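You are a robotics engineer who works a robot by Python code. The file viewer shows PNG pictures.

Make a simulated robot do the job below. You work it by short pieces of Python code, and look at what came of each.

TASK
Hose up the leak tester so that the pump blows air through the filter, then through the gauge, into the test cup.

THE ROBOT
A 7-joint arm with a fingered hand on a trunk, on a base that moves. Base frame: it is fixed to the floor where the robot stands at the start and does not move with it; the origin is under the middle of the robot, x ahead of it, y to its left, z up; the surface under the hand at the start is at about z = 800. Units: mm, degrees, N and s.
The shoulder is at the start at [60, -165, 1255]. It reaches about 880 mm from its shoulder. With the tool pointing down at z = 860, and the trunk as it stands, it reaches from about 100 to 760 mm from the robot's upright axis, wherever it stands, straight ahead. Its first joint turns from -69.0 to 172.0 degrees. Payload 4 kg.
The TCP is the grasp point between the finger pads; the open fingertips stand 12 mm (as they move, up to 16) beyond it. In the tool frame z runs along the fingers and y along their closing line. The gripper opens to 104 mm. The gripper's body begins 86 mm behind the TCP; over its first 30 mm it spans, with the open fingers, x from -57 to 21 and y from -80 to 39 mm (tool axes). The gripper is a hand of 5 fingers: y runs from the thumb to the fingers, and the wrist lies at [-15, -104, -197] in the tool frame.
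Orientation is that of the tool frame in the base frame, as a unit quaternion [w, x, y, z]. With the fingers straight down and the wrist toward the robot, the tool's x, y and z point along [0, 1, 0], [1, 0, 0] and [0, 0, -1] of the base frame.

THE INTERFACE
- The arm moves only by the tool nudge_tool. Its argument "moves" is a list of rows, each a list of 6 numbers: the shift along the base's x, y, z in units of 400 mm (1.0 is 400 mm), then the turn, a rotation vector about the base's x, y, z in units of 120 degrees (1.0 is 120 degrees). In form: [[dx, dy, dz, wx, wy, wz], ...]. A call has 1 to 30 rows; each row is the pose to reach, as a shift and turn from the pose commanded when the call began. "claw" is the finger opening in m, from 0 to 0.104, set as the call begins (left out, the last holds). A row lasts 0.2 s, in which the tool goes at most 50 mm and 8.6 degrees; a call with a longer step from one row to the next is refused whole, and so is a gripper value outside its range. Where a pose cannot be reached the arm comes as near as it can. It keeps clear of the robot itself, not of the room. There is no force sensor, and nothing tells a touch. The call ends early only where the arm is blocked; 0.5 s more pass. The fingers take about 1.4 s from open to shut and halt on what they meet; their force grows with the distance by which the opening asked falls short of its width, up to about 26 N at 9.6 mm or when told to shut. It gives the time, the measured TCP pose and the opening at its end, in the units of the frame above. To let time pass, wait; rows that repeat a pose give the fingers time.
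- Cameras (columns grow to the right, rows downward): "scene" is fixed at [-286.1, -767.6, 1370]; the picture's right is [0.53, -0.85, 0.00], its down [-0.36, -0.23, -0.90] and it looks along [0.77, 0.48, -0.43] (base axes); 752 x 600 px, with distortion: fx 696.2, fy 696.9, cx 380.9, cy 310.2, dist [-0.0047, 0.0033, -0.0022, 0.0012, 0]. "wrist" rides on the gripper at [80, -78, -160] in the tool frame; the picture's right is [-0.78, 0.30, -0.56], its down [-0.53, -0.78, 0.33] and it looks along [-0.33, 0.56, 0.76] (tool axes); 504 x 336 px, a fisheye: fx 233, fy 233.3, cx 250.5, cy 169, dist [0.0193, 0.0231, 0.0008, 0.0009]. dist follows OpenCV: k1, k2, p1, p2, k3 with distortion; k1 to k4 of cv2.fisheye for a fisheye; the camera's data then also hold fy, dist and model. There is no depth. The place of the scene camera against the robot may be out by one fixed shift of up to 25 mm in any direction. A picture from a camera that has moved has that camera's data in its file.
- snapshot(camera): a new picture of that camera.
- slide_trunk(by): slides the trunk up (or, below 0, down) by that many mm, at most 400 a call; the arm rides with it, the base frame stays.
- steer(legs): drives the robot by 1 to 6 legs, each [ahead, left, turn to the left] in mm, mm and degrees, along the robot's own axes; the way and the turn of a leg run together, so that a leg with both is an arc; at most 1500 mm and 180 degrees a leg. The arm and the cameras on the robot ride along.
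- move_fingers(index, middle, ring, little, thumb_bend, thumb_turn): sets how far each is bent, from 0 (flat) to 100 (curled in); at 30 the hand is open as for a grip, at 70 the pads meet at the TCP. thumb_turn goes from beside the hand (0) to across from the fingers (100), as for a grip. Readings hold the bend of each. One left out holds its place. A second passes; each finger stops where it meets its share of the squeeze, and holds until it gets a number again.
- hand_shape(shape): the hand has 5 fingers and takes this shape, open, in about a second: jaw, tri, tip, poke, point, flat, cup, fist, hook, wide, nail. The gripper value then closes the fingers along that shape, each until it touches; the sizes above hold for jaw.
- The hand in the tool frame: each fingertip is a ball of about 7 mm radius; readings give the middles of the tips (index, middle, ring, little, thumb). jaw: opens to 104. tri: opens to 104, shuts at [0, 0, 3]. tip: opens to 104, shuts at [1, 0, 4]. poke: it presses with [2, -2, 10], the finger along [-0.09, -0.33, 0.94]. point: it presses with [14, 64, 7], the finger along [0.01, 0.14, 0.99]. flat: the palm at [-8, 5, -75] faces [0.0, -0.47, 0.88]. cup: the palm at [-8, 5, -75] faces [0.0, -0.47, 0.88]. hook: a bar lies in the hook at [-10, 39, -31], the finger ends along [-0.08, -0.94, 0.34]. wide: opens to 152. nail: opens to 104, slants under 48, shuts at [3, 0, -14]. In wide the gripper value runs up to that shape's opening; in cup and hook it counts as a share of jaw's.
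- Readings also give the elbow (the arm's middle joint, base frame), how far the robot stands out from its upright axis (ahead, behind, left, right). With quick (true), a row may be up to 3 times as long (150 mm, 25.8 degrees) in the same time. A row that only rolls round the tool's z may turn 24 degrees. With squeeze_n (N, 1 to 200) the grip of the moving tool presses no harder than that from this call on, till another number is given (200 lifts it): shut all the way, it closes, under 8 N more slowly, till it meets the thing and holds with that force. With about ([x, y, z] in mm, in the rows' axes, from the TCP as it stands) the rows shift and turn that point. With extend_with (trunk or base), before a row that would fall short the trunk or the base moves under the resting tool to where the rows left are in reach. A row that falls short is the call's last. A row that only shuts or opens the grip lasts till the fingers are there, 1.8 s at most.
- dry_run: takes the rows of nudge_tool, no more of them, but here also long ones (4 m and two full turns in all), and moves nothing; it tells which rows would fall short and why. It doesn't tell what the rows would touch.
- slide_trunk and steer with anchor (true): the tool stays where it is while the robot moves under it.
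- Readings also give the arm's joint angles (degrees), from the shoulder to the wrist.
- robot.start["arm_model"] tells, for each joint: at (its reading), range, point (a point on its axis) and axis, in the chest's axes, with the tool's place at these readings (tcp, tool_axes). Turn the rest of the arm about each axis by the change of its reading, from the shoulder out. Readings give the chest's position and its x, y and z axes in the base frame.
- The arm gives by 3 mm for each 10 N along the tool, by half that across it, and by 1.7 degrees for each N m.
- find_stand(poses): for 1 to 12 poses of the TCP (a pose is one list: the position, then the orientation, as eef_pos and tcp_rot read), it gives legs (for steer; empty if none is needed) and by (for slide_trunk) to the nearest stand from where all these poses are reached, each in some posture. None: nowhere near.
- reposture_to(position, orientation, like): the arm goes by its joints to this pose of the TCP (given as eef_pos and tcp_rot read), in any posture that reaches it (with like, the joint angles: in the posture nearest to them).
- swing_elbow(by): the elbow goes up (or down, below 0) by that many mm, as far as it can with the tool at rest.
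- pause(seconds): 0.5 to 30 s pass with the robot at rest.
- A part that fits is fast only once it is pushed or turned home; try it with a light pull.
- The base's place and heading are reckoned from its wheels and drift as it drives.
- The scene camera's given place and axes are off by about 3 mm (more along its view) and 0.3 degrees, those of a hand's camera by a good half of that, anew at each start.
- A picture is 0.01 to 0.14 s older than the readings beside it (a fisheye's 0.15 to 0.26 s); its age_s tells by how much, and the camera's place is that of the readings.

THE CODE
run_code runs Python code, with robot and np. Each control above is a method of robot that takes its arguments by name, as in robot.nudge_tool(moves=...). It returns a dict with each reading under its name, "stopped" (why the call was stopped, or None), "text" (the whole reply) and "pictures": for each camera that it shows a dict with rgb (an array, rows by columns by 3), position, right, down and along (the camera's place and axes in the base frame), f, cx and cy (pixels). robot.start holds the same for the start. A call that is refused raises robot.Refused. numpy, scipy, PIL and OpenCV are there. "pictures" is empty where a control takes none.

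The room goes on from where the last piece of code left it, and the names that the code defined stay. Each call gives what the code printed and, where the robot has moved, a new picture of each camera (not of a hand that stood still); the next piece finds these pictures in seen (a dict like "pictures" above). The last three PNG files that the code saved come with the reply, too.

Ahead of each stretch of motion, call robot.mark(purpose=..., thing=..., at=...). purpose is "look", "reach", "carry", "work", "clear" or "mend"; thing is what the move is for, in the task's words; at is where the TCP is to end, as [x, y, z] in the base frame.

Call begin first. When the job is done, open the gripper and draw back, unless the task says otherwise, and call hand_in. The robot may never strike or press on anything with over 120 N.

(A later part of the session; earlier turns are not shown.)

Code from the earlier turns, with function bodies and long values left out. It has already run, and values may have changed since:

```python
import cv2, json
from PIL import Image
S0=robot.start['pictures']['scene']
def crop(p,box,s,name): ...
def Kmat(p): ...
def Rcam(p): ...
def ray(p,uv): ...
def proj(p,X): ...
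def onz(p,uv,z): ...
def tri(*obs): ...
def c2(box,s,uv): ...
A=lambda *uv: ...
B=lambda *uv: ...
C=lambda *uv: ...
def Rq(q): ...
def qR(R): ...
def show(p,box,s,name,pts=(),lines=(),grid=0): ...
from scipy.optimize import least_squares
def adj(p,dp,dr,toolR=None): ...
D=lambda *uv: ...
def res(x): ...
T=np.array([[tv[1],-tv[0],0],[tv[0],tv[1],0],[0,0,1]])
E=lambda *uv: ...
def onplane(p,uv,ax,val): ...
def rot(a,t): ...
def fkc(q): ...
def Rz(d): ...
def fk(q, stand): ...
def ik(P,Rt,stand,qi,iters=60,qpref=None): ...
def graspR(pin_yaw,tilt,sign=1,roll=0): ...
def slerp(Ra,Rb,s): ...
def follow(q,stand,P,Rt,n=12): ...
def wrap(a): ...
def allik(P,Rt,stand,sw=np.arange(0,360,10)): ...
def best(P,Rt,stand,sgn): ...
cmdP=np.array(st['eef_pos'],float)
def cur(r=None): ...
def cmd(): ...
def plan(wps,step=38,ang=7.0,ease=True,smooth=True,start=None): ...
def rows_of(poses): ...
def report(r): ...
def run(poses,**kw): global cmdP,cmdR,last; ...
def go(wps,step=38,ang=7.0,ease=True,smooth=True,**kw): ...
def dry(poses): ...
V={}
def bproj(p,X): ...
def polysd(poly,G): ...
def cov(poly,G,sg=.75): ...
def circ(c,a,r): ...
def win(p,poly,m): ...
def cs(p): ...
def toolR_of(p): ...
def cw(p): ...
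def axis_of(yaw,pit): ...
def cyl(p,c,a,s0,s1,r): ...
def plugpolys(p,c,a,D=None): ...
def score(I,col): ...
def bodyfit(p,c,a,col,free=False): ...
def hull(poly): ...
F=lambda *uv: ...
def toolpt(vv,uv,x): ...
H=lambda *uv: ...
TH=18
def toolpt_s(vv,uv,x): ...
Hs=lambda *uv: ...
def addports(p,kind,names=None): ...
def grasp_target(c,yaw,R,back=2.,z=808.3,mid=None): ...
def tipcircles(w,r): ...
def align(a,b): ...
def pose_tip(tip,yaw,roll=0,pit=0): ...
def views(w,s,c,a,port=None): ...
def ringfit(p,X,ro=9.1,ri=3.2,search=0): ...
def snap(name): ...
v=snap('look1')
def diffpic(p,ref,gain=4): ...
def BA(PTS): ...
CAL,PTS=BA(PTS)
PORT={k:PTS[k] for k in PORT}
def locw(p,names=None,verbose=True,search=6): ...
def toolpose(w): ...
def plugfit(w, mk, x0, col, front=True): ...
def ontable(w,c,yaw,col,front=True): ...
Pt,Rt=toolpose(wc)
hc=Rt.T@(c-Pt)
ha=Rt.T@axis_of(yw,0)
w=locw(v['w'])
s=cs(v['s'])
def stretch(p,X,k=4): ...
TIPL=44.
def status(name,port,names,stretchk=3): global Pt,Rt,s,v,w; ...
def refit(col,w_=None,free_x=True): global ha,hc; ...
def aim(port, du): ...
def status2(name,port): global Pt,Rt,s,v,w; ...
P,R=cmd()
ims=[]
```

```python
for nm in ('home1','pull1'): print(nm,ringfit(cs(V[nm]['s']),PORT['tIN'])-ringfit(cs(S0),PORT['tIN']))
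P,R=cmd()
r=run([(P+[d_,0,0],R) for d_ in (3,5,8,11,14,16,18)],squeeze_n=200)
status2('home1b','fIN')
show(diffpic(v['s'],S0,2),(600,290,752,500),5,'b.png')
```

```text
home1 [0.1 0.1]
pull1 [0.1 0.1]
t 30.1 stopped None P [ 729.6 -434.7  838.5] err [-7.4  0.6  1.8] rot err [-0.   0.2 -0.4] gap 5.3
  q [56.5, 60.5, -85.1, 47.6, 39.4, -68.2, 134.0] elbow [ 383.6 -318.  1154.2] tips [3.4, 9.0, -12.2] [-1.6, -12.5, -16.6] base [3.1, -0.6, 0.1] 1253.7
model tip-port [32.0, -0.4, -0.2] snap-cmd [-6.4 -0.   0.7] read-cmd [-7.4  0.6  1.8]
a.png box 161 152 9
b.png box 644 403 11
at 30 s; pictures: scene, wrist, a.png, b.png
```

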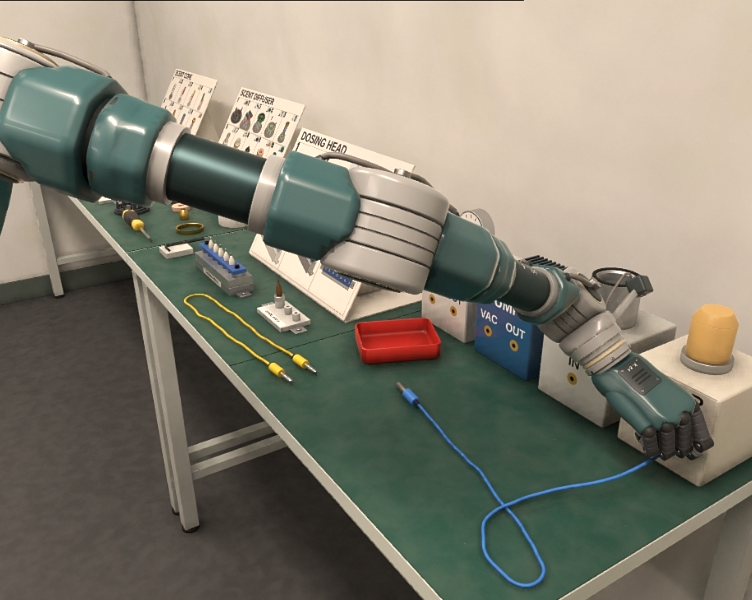

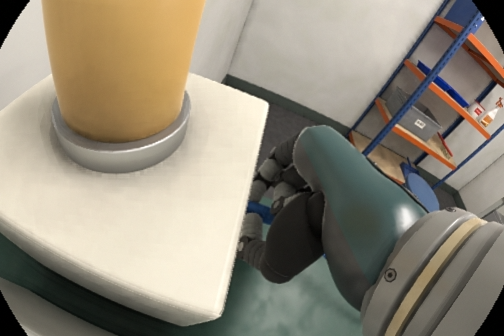

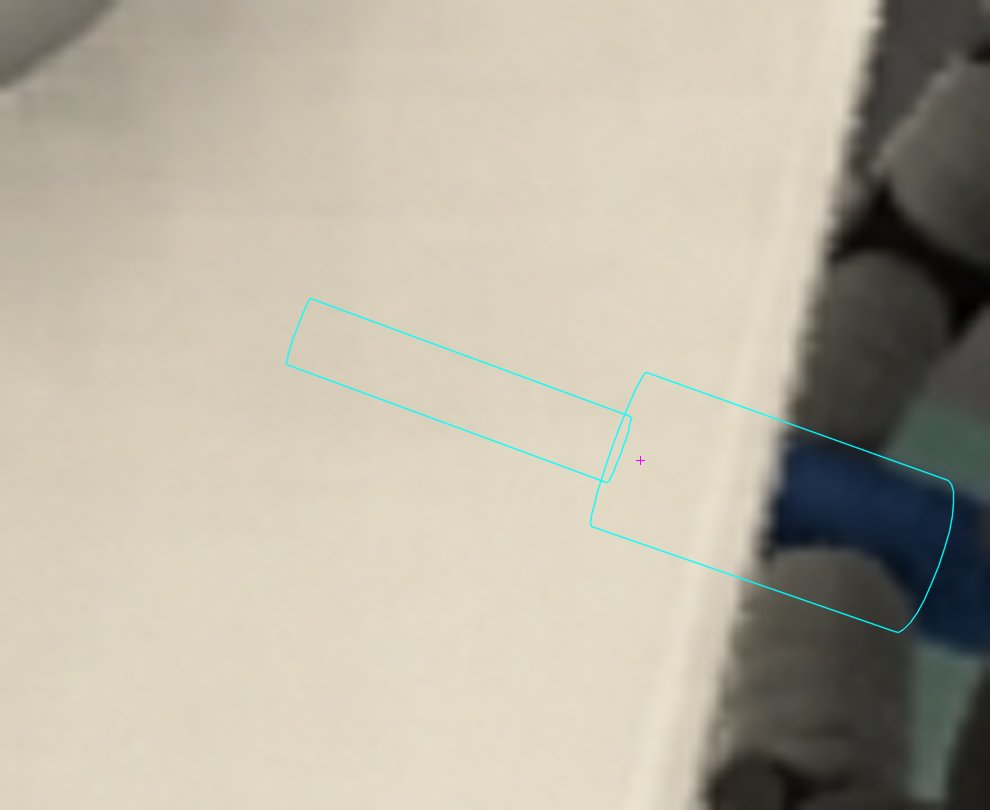

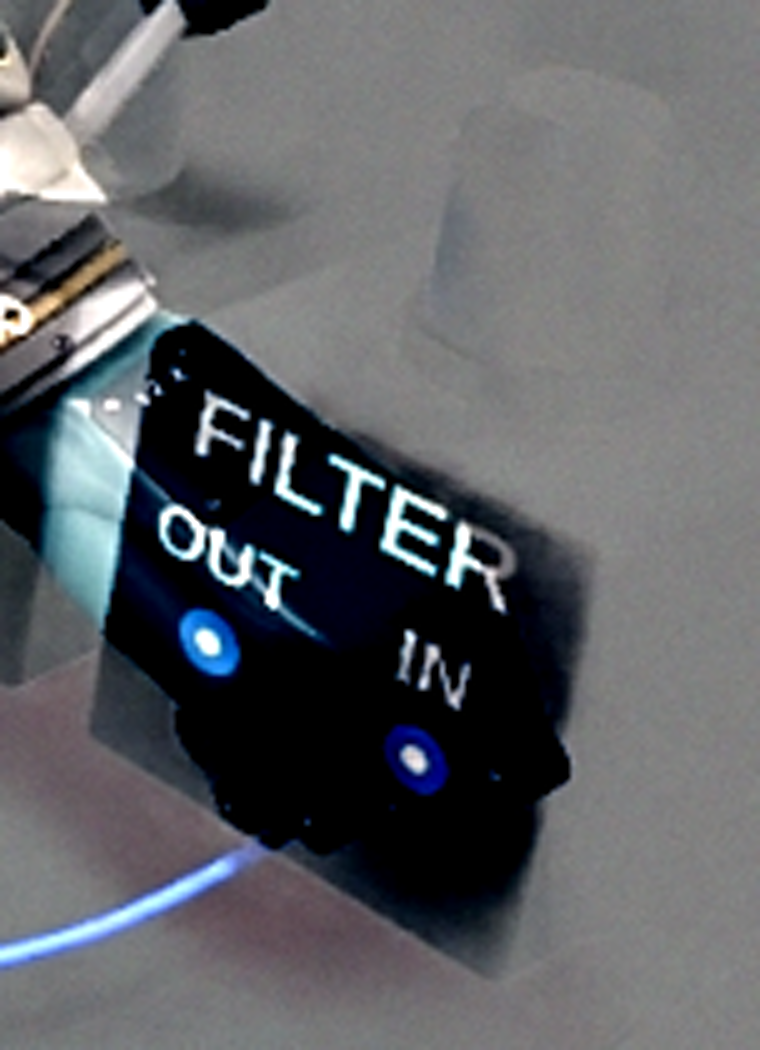

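```python
robot.mark(purpose="clear",thing="blue hose plug",at=list(T.T@np.array([665,-385,890.])))
P,R=cmd()
r=run([(P+[-5,0,0],R),(P+[-9,0,0],R)],squeeze_n=5)
P,R=cmd()
r=run([(P+[-1,0,0],R)],claw=0.030)
r=go([(P+[-10,2,18],R),(np.array([665,-385,885.]),graspR(8,TH,1,-5))],step=22)
v=snap('out1'); w=locw(v['w'],['fOUT']); s=cs(v['s'])
c=PORT['fIN']+[-24,0,0]; a=np.array([1.,0,0])
views(w,s,c,a,'fIN')
```

```text
t 30.9 stopped None P [ 727.9 -434.1  838.4] err [-0.1  1.2  1.7] rot err [ 0.1  0.2 -0.3] gap 5.8
  q [56.2, 62.0, -84.9, 50.6, 39.0, -69.1, 135.3] elbow [ 380.9 -328.6 1158.3] tips [4.8, 9.4, -13.1] [0.6, -12.3, -14.7] base [3.5, -1.0, 0.1] 1254.9
t 32.4 stopped None P [ 726.3 -433.5  837.5] err [-0.7  1.8  0.8] rot err [ 0.2  0.4 -0.1] gap 30.4
  q [56.1, 62.2, -84.9, 51.0, 39.0, -69.1, 135.5] elbow [ 376.6 -328.4 1159.2] tips [2.6, 22.0, -13.7] [2.7, -22.6, -14.7] base [3.1, -0.7, 0.1] 1254.9
t 34.0 stopped None P [ 664.1 -385.3  885.7] err [-0.9 -0.3  0.7] rot err [ 0.   0.  -0.1] gap 29.6
  q [54.9, 80.5, -83.1, 86.3, 37.5, -72.7, 138.2] elbow [ 317.7 -402.1 1212.1] tips [2.6, 22.0, -13.7] [2.7, -22.6, -14.7] base [3.2, -0.7, 0.1] 1253.6
loc ['fOUT'] [0.83, -1.12, 0.56] [-0.18, -0.14, 0.0] 3.3
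a.png box 133 110 9
b.png box 638 406 11
at 34 s; pictures: scene, wrist, a.png, b.png
```

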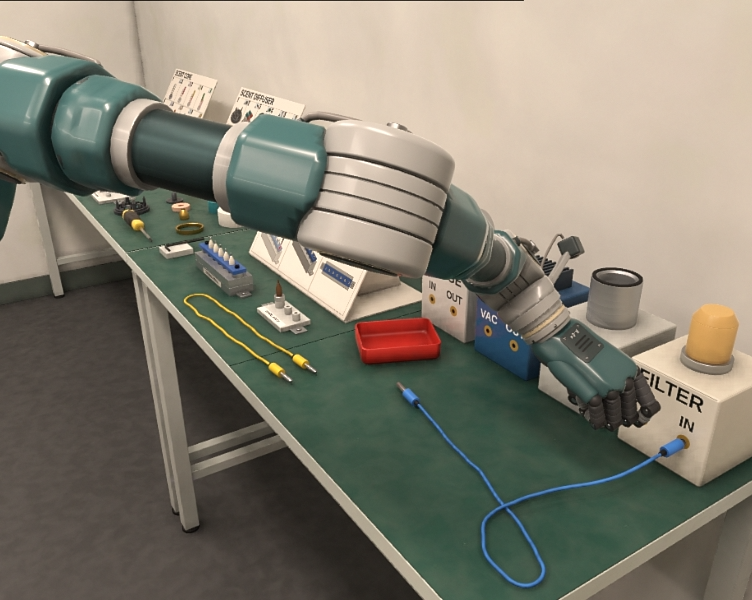

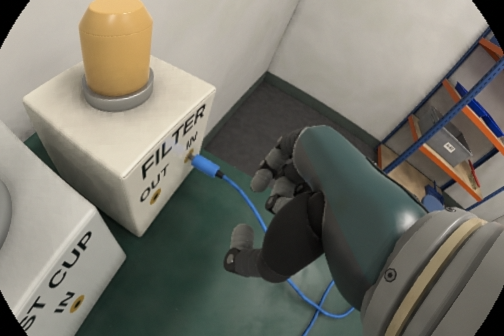

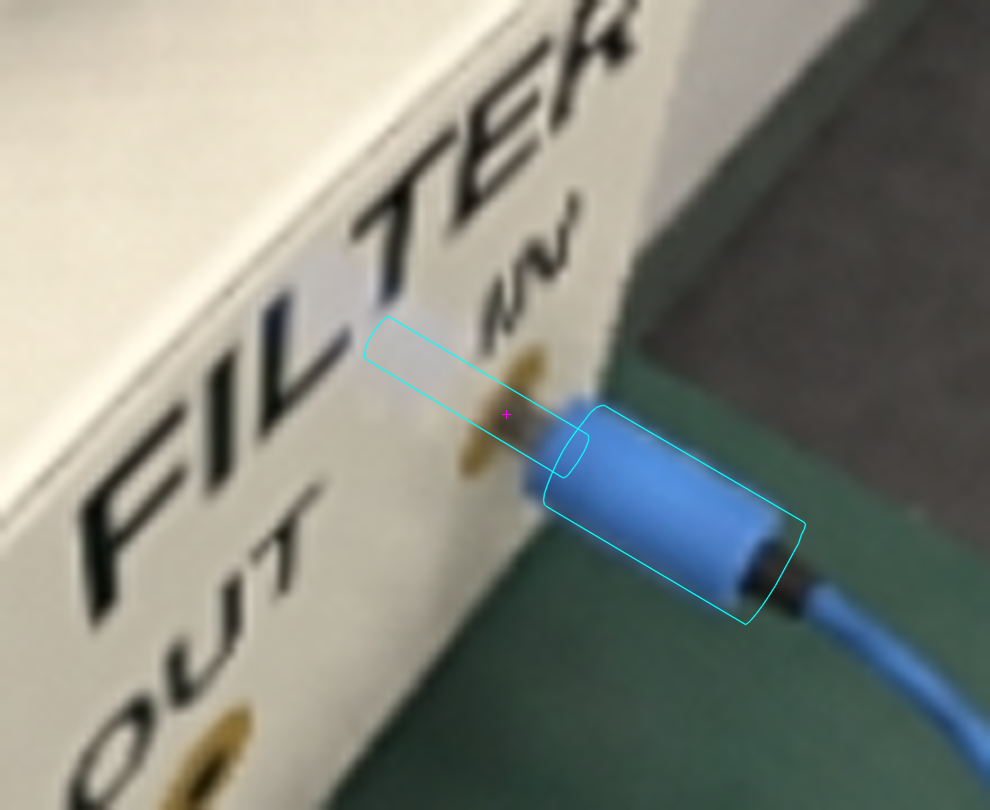

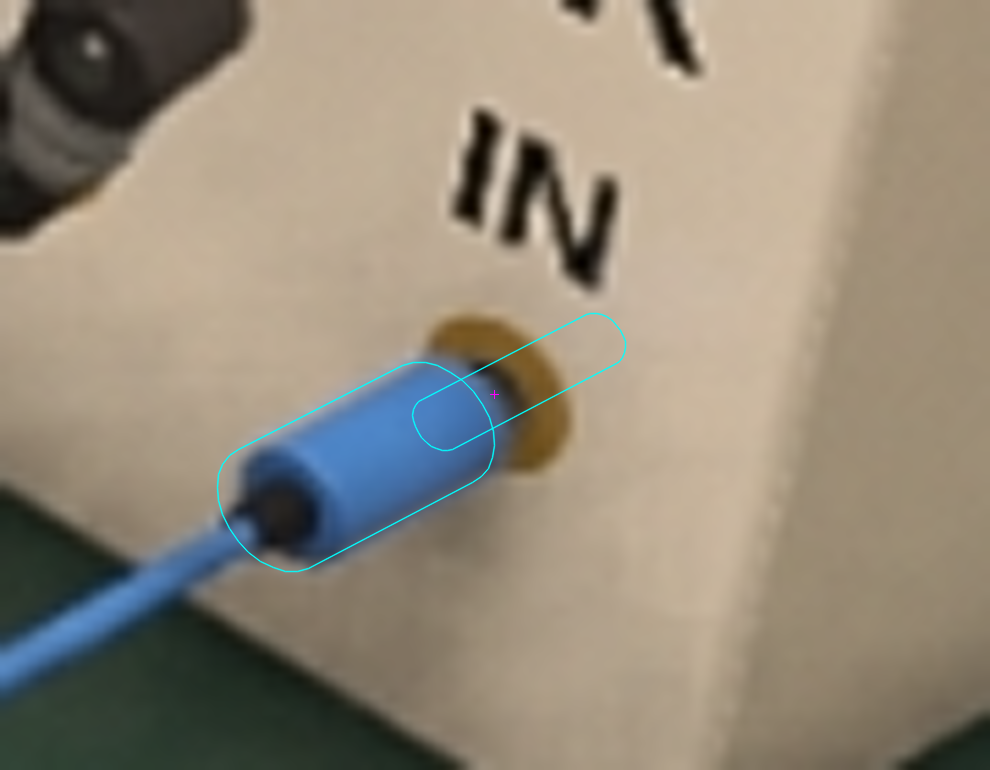

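```python
def portdepth(p,port,col,x0=-20):
    a=np.array([1.,0,0]); x=np.array([x0,0,0.])
    for m in (6,3):
        G,I=win(p,plugpolys(p,PORT[port]+x,a)[0],m); sc=score(I,col); lo,hi=np.percentile(sc,[15,85]); sc=np.clip((sc-lo)/(hi-lo),0,1)
        x=least_squares(lambda x:np.r_[cov(plugpolys(p,PORT[port]+x,a)[0],G,.9)-sc,x[1:]*1.5],x,loss='soft_l1',f_scale=.3).x
    return (x+[TIPL,0,0]).round(2)
print('depth now',portdepth(w,'fIN','b'),portdepth(s,'fIN','b'))
g=lambda nm:cv2.cvtColor(V[nm]['s']['rgb'],cv2.COLOR_RGB2GRAY).astype(np.float32)
ref=g('in1'); x0_,y0_,x1_,y1_=612,372,652,412
Xh=V['in1']['r']; Ph,Rh=cur(Xh); Hb=Ph+Rh@np.array([-15,15,-110.])
Jac=np.array([bproj(s,Hb+e_)-bproj(s,Hb) for e_ in np.eye(3)]).T; print(bproj(s,Hb),Jac.round(3).tolist())
for nm in ('at1','home1','pull1','home1b'):
    d0=Jac@(cur(V[nm]['r'])[0]-Ph); M=np.array([[1,0,x0_+d0[0]],[0,1,y0_+d0[1]]],np.float32)
    cc,M=cv2.findTransformECC(ref[y0_:y1_,x0_:x1_],g(nm),M,cv2.MOTION_TRANSLATION,(3,100,1e-5),None,1)
    dd=M[:,2]-[x0_,y0_]; print(nm,round(cc,3),dd.round(2).tolist(),'du,dz',np.linalg.solve(Jac[:,[0,2]],dd).round(2).tolist(),'read',cur(V[nm]['r'])[0]-Ph)
ims=[]
for nm in ('in1','home1','pull1','home1b'):
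    q=dict(V[nm]['w']); q['rgb']=np.clip(q['rgb'].astype(float)*2,0,255).astype(np.uint8)
    show(q,(225,185,285,235),9,'c.png'); ims.append(np.array(Image.open('c.png')))
Image.fromarray(np.vstack([np.hstack(ims[:2]),np.hstack(ims[2:])])).save('c.png')
a_=np.dstack([V[nm]['s']['rgb'][...,2] for nm in ('home1','pull1','home1b')]); q=dict(s); q['rgb']=a_; show(q,(470,440,680,595),5,'b.png')
```

```text
depth now [23.  -0.2 -0.1] [22.8 -0.1 -0.1]
[647.1 401. ] [[0.592, -0.761, 0.15], [-0.269, -0.412, -0.776]]
at1 0.838 [-7.53, 4.49] du,dz [-12.34, -1.5] read [-15.4  -0.2   0.9]
home1 0.811 [11.1, -6.17] du,dz [18.36, 1.57] read [19.9  0.4  1.5]
pull1 0.839 [8.45, -4.91] du,dz [13.89, 1.5] read [13.8  0.5  1.1]
home1b 0.801 [13.75, -7.14] du,dz [22.93, 1.24] read [22.7  0.   1.2]
at 34 s; pictures: c.png, b.png
```

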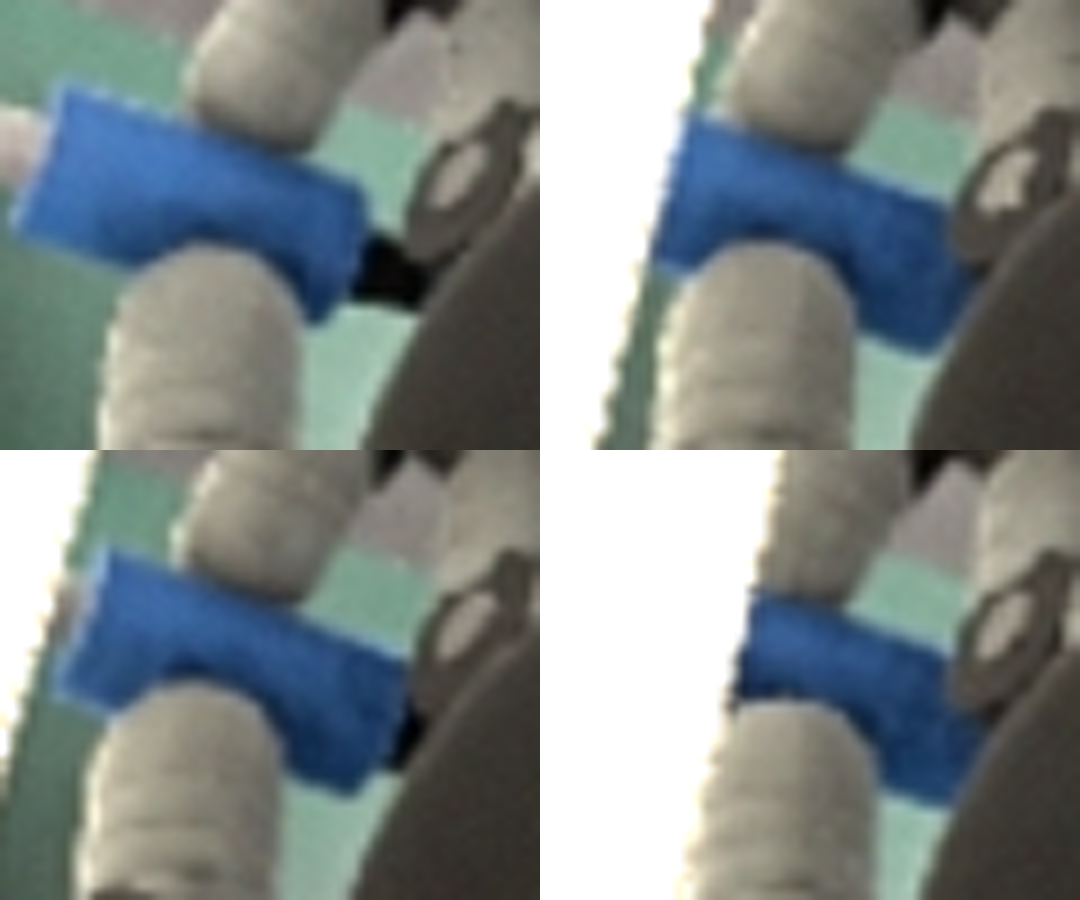

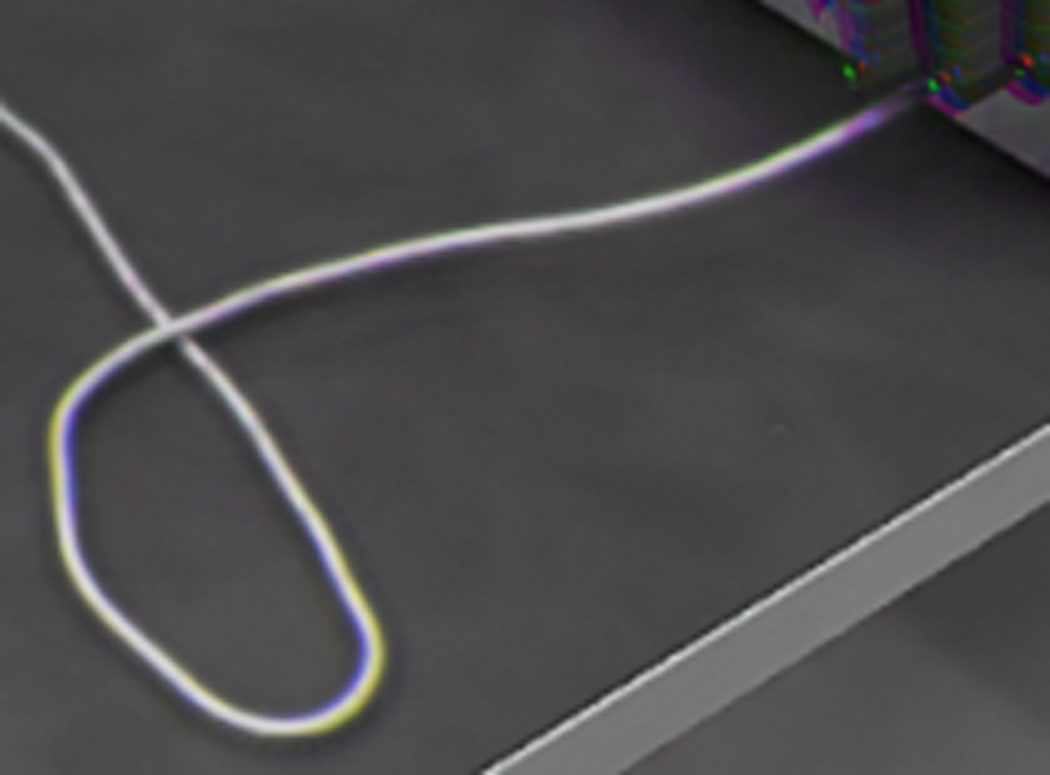

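```python
PIN=np.array([3.1,-1.2,-14.5])
Rp=graspR(0,TH,1,-5); Gp=PORT['fIN']+[23-58-8.5,0,0]-Rp@PIN-np.array([-1.2,0.4,0.7])
robot.mark(purpose="mend",thing="blue hose plug in filter IN",at=list(T.T@(Gp+[8,0,0])))
r=go([(Gp+[-8,6,24],Rp),(Gp,Rp)],step=22)
r=run([cmd()],claw=0.002,squeeze_n=10)
v=snap('col1'); w=cw(v['w']); s=cs(v['s']); Pt,Rt=toolpose(w)
views(w,s,PORT['fIN']+[23-TIPL,0,0],np.array([1.,0,0]),'fIN')
```

```text
t 35.6 stopped None P [ 702.8 -433.6  837.3] err [-0.2 -0.   0.9] rot err [ 0.2  0.2 -0.1] gap 29.6
  q [53.6, 69.9, -84.1, 62.0, 41.9, -65.6, 135.5] elbow [ 353.6 -362.8 1174.6] tips [2.6, 22.0, -13.7] [2.7, -22.6, -14.7] base [3.2, -0.7, 0.1] 1257.2
t 37.7 stopped None P [ 700.4 -434.   838. ] err [-2.6 -0.5  1.6] rot err [ 0.2  0.5 -0.4] gap 0.7
  q [53.6, 69.9, -84.2, 62.0, 41.9, -65.8, 135.6] elbow [ 353.6 -362.8 1174.6] tips [8.3, 4.6, -12.7] [2.9, -10.5, -15.5] base [3.1, -0.7, 0.1] 1256.1
a.png box 135 139 9
b.png box 640 405 11
at 38 s; pictures: scene, wrist, a.png, b.png
```

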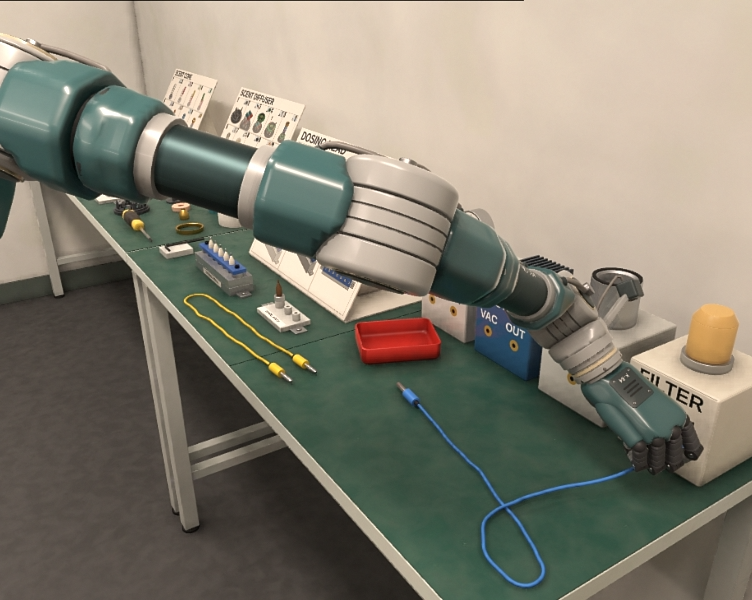

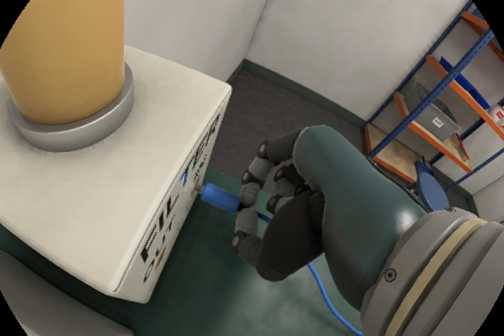

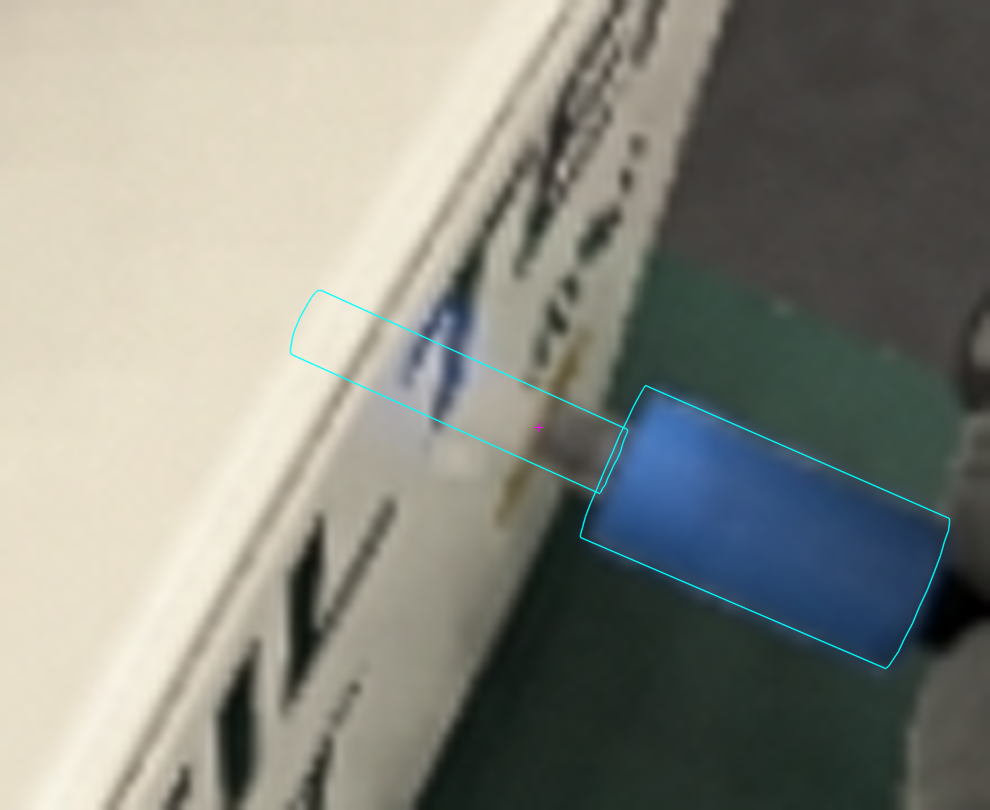

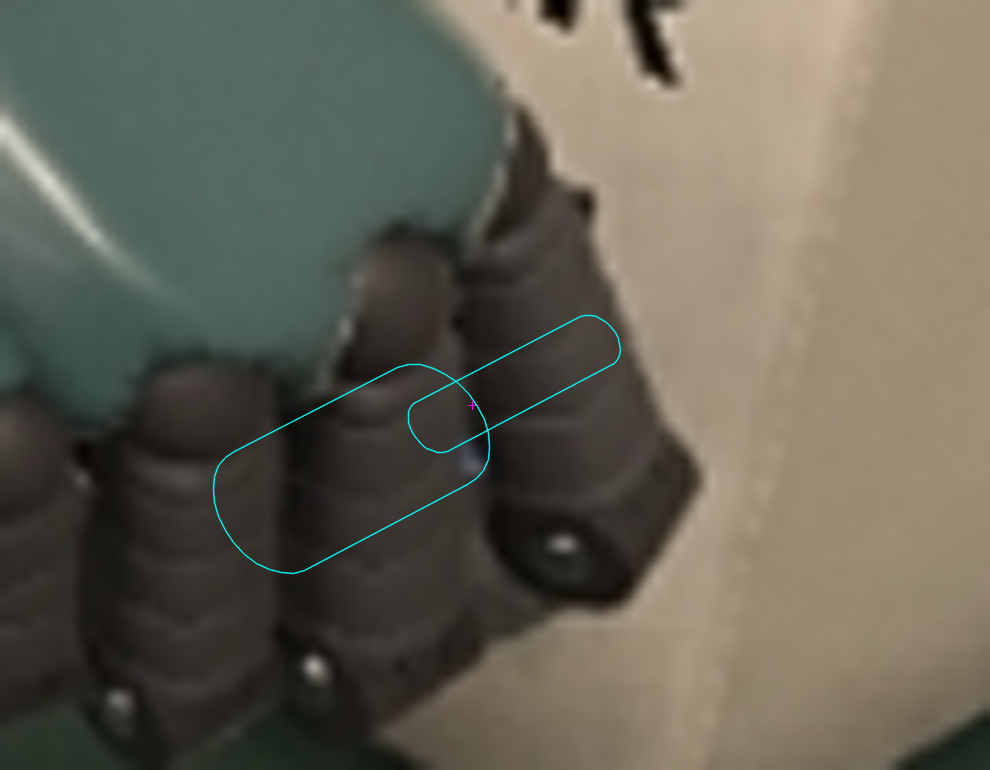

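```python
def gapcheck(name,port,col):
    global v,w,s
    v=snap(name); w=cw(v['w']); s=cs(v['s']); Pt,_=toolpose(w)
    print('depth',portdepth(w,port,col),'snap-cmd',Pt-cmd()[0],'read-cmd',cur()[0]-cmd()[0])
    m=bproj(w,PORT[port]).round().astype(int); show(w,(m[0]-25,m[1]-35,m[0]+95,m[1]+60),9,'a.png',pts=[bproj(w,PORT[port])])
P,R=cmd()
r=run([(P+[d_,0,0],R) for d_ in (2,4,6)],squeeze_n=200)
gapcheck('col2','fIN','b')
```

```text
t 38.8 stopped None P [ 703.2 -433.5  836. ] err [-5.7  0.1 -0.4] rot err [ 0.1  0.4 -0.2] gap 0.0
  q [53.7, 68.9, -84.0, 60.3, 42.0, -65.4, 134.8] elbow [ 359.2 -361.7 1174.4] tips [4.1, 4.1, -14.1] [1.7, -9.8, -16.4] base [3.0, -0.6, 0.1] 1257.2
depth [25.1 -0.2 -0.6] snap-cmd [-5.1 -1.2  0.1] read-cmd [-5.7  0.1 -0.4]
at 39 s; pictures: scene, wrist, a.png
```

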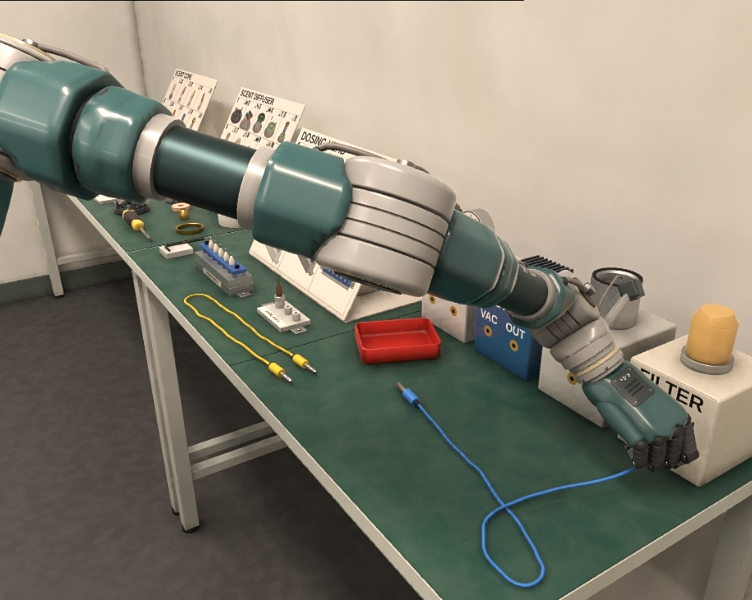

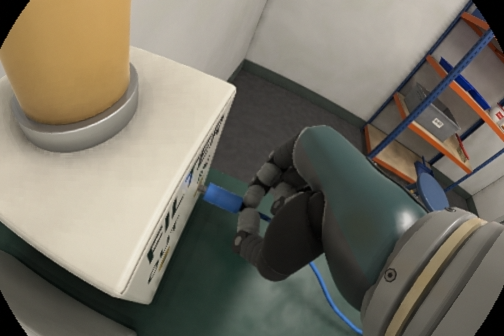

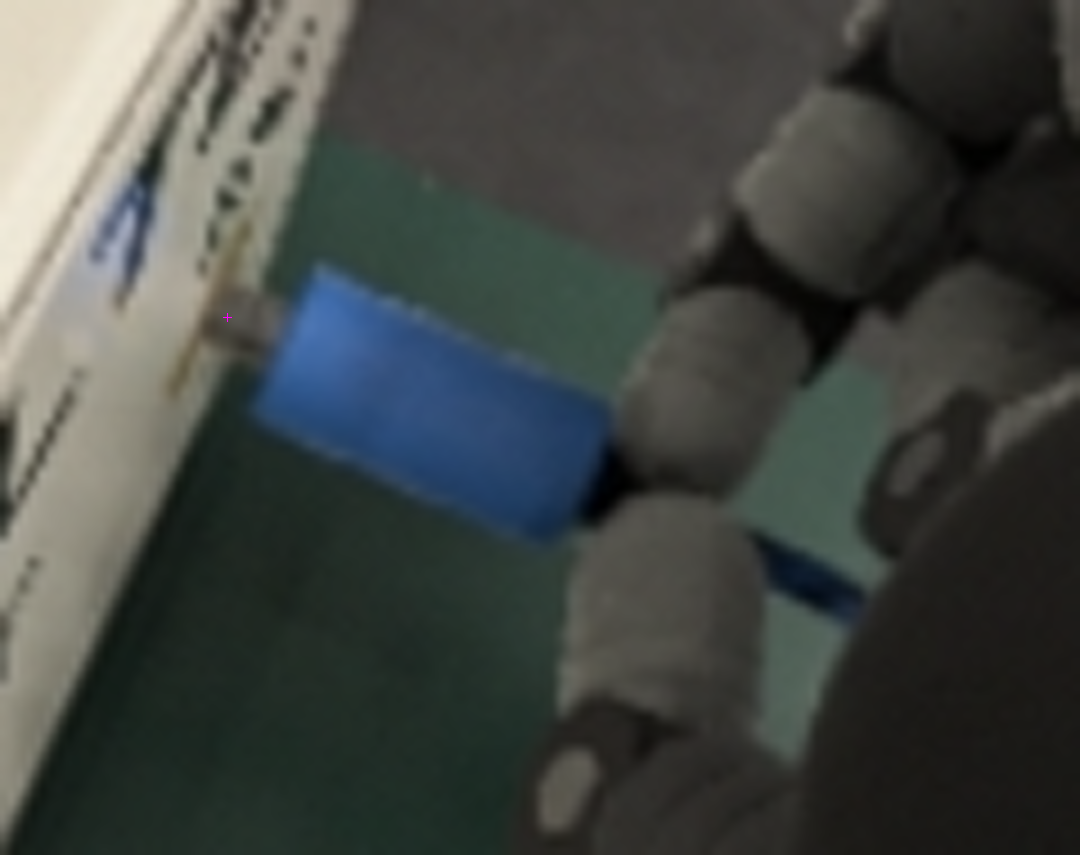

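```python
P,R=cmd()
r=run([(P+[d_,0,0],R) for d_ in (2,4,5.5)])
gapcheck('col3','fIN','b')
ims=[]
for nm in ('col1','col2','col3'):
    show(V[nm]['w'],(180,168,275,222),6,'c.png'); ims.append(np.array(Image.open('c.png')))
Image.fromarray(np.vstack(ims)).save('c.png')
a_=np.dstack([V[nm]['s']['rgb'][...,2] for nm in ('out1','col2','col3')]); q=dict(s); q['rgb']=a_; show(q,(470,440,680,595),5,'b.png')
```

```text
t 39.8 stopped None P [ 709.8 -434.8  837.3] err [-4.7 -1.2  0.9] rot err [ 0.1  0.4 -0.2] gap 0.0
  q [54.0, 67.8, -83.7, 58.0, 42.2, -64.9, 133.6] elbow [ 360.7 -353.7 1173.7] tips [4.1, 4.1, -14.1] [1.7, -9.8, -16.4] base [3.2, -0.7, 0.1] 1257.2
depth [29.7 -0.2 -1.6] snap-cmd [-5.8 -0.6  0.3] read-cmd [-4.7 -1.2  0.9]
at 40 s; pictures: scene, wrist, a.png, c.png, b.png
```

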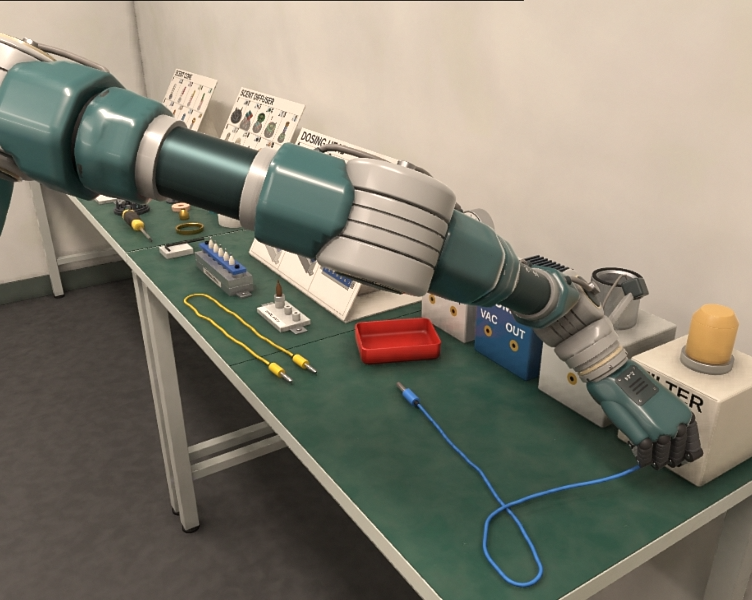

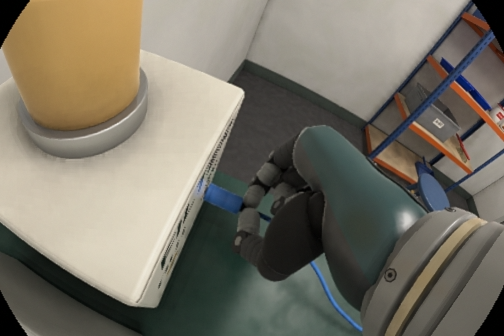

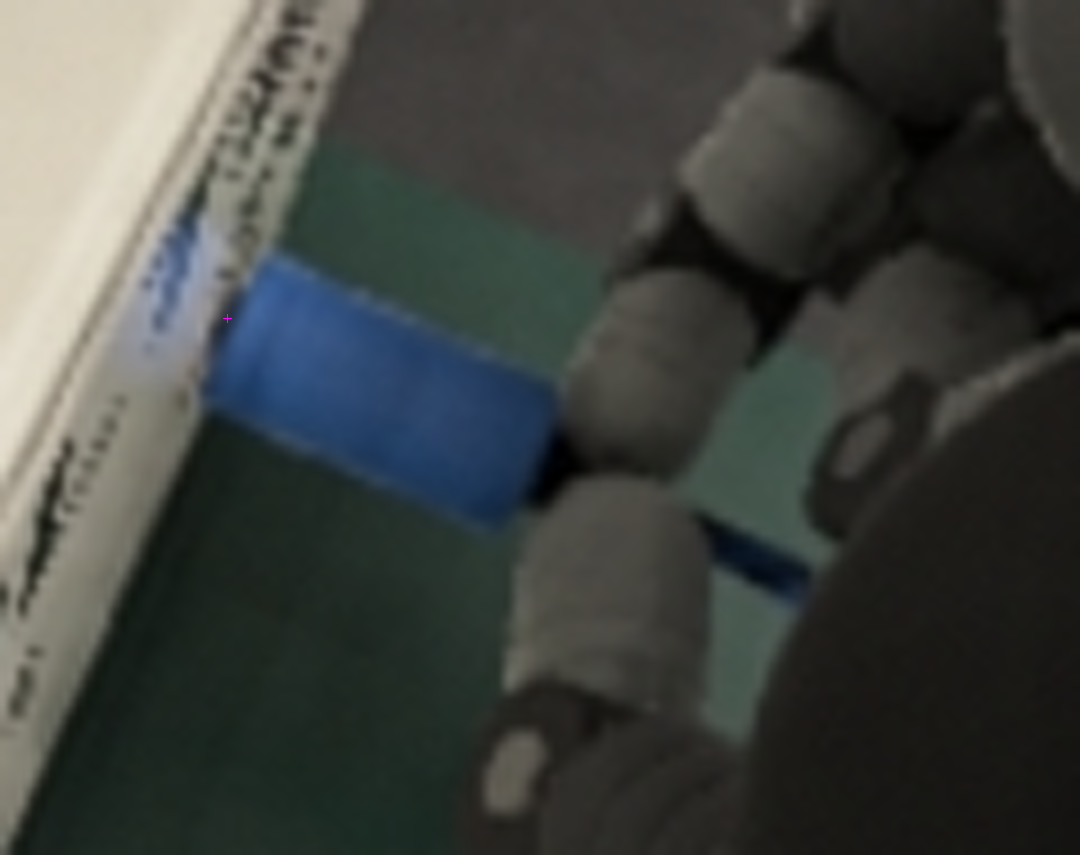

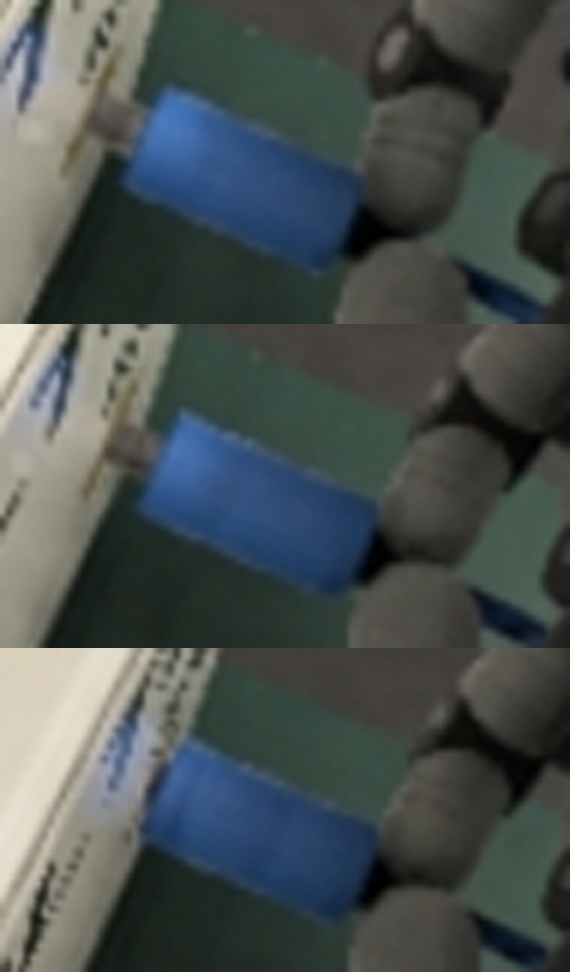

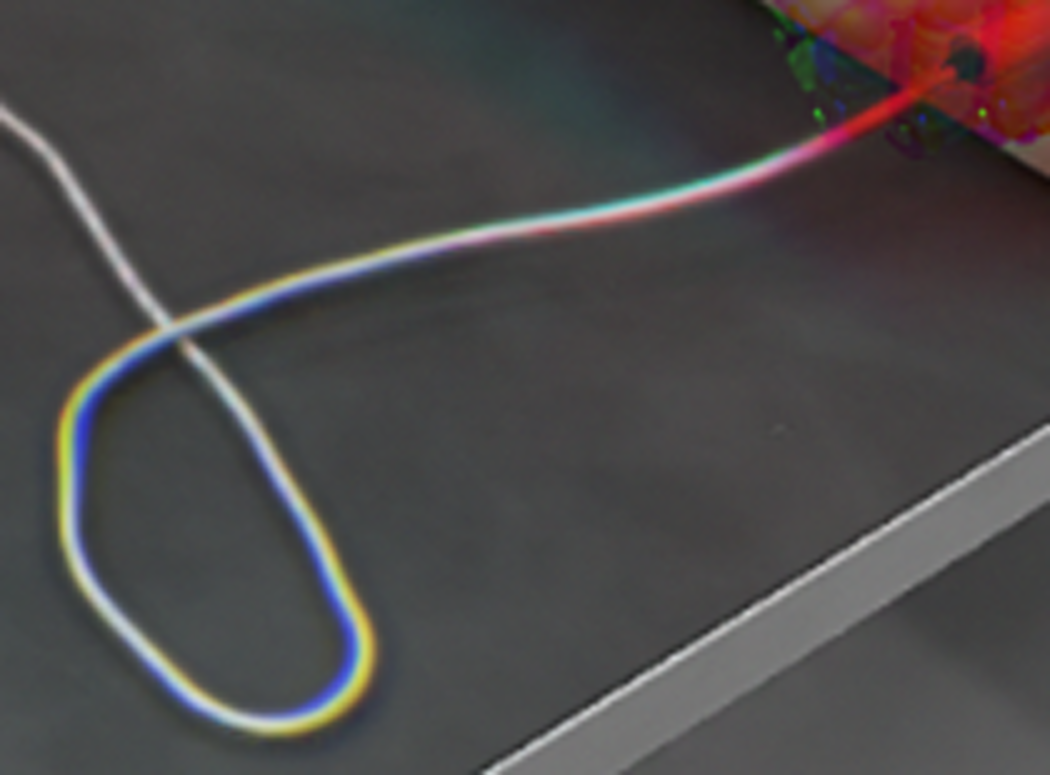

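```python
robot.mark(purpose="work",thing="blue hose plug into filter IN",at=list(cmdP+T.T@np.array([3,0,0.])))
P,R=cmd()
r=run([(P+[d_,0,0],R) for d_ in (2,3.5)])
gapcheck('col4','fIN','b')
```

```text
t 40.5 stopped None P [ 711.1 -435.   836.9] err [-6.9 -1.4  0.5] rot err [ 0.1  0.4 -0.2] gap 0.0
  q [54.0, 67.3, -83.6, 57.1, 42.3, -64.7, 133.1] elbow [ 362.6 -352.6 1168.4] tips [4.1, 4.1, -14.1] [1.1, -9.0, -15.7] base [3.1, -0.6, 0.1] 1256.1
depth [31.6  0.2 -2.1] snap-cmd [-7.3 -0.6 -0.4] read-cmd [-6.9 -1.4  0.5]
at 41 s; pictures: scene, wrist, a.png
```

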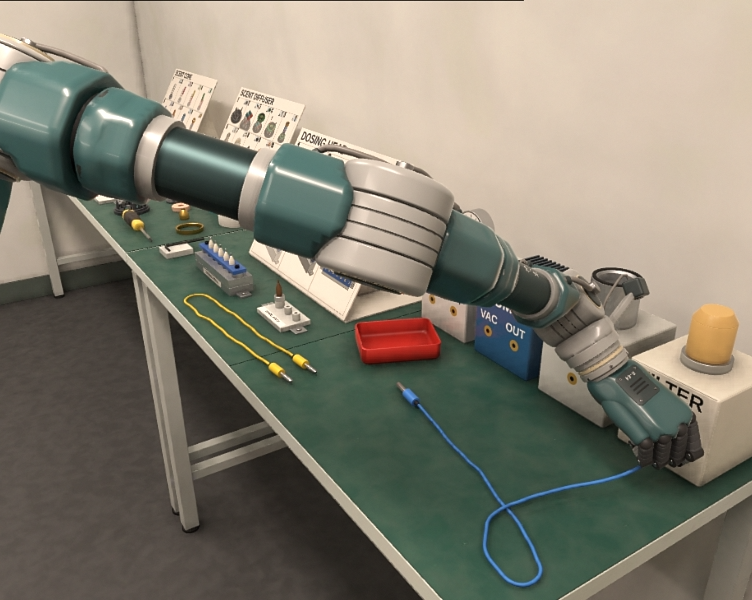

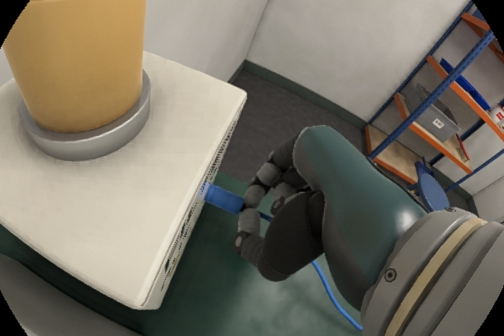

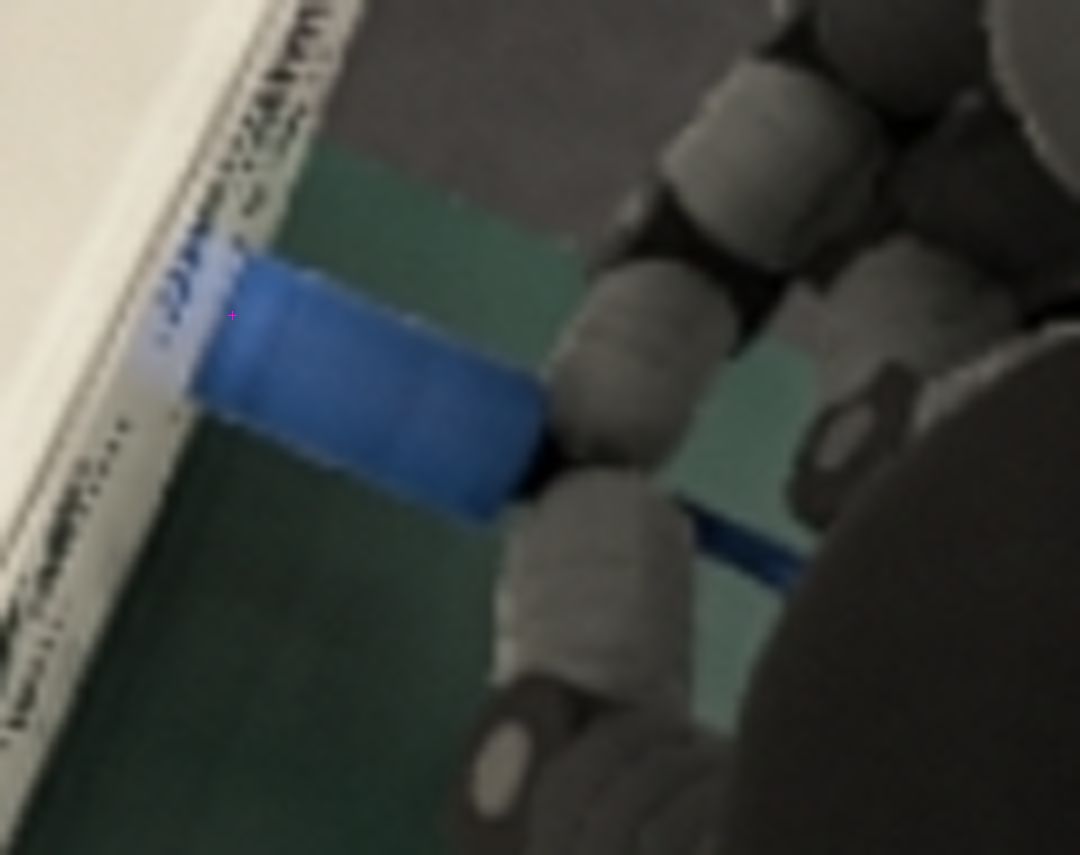

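```python
c,yw=ontable(s,PTS['b2'],84,'b',front=False); print(c,yw)
robot.mark(purpose="clear",thing="blue hose plug",at=list(T.T@np.array([680,-425,870.])))
P,R=cmd()
r=run([(P+[-4,0,0],R),(P+[-7,0,0],R),(P+[-8,0,0],R)],claw=0.026,squeeze_n=5)
Rb2=graspR(yw,TH); G=grasp_target(c,yw,Rb2,back=5,z=808.0)
robot.mark(purpose="reach",thing="second blue hose plug",at=list(T.T@G))
P,R=cmd()
pl=plan([(P+[-8,0,22],R),((655,-360,890),graspR(18,TH)),((590,-180,870),graspR(62,TH)),(G+[0,-3,24],Rb2)],step=36); dry(pl)
r=run(pl)
v=snap('hb2b'); w=locw(v['w'],['pVAC','pOUT','tIN','fOUT']); s=cs(v['s'])
print('fIN depth',portdepth(s,'fIN','b',-14))
c,yw=ontable(w,c,yw,'b'); print(c,yw)
show(w,(180,160,290,270),9,'a.png',lines=[hull(z) for z in plugpolys(w,c,axis_of(yw,0))])
show(s,(640,410,720,475),10,'b.png')
```

```text
[ 567.7 -107.8  808.6] 81.94685823762815
t 41.7 stopped None P [ 711.2 -432.8  835.8] err [ 1.2  0.7 -0.6] rot err [ 0.2  0.3 -0.1] gap 27.3
  q [53.8, 68.4, -83.4, 59.2, 41.9, -65.2, 134.1] elbow [ 357.4 -357.4 1171.6] tips [2.2, 20.6, -13.6] [1.6, -21.1, -15.5] base [3.3, -0.7, 0.1] 1256.1
every row is in reach
fingertips at the last pose, as now bent (base frame): [[484.0, -352.0, 832.0], [452.0, -355.0, 860.0], [440.0, -369.0, 863.0], [432.0, -379.0, 866.0], [449.0, -329.0, 833.0]]
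t 45.0 stopped None P [ 565.3 -113.1  819.9] err [-1.9  1.1  2.3] rot err [-0.3  0.1 -0.2] gap 27.0
  q [49.6, 77.6, -91.8, 109.8, 12.3, -40.0, 115.9] elbow [ 322.1 -390.2 1192.4] tips [1.9, 19.8, -14.2] [1.6, -21.1, -15.5] base [3.2, -0.7, 0.1] 1254.6
loc ['pVAC', 'pOUT', 'tIN', 'fOUT'] [0.1, -1.13, 1.36] [-0.05, -0.2, -0.74] 11.3
fIN depth [29.4 -0.  -0.1]
[ 566.9 -113.2  808.6] 81.89501781221091
at 45 s; pictures: scene, wrist, a.png, b.png
```

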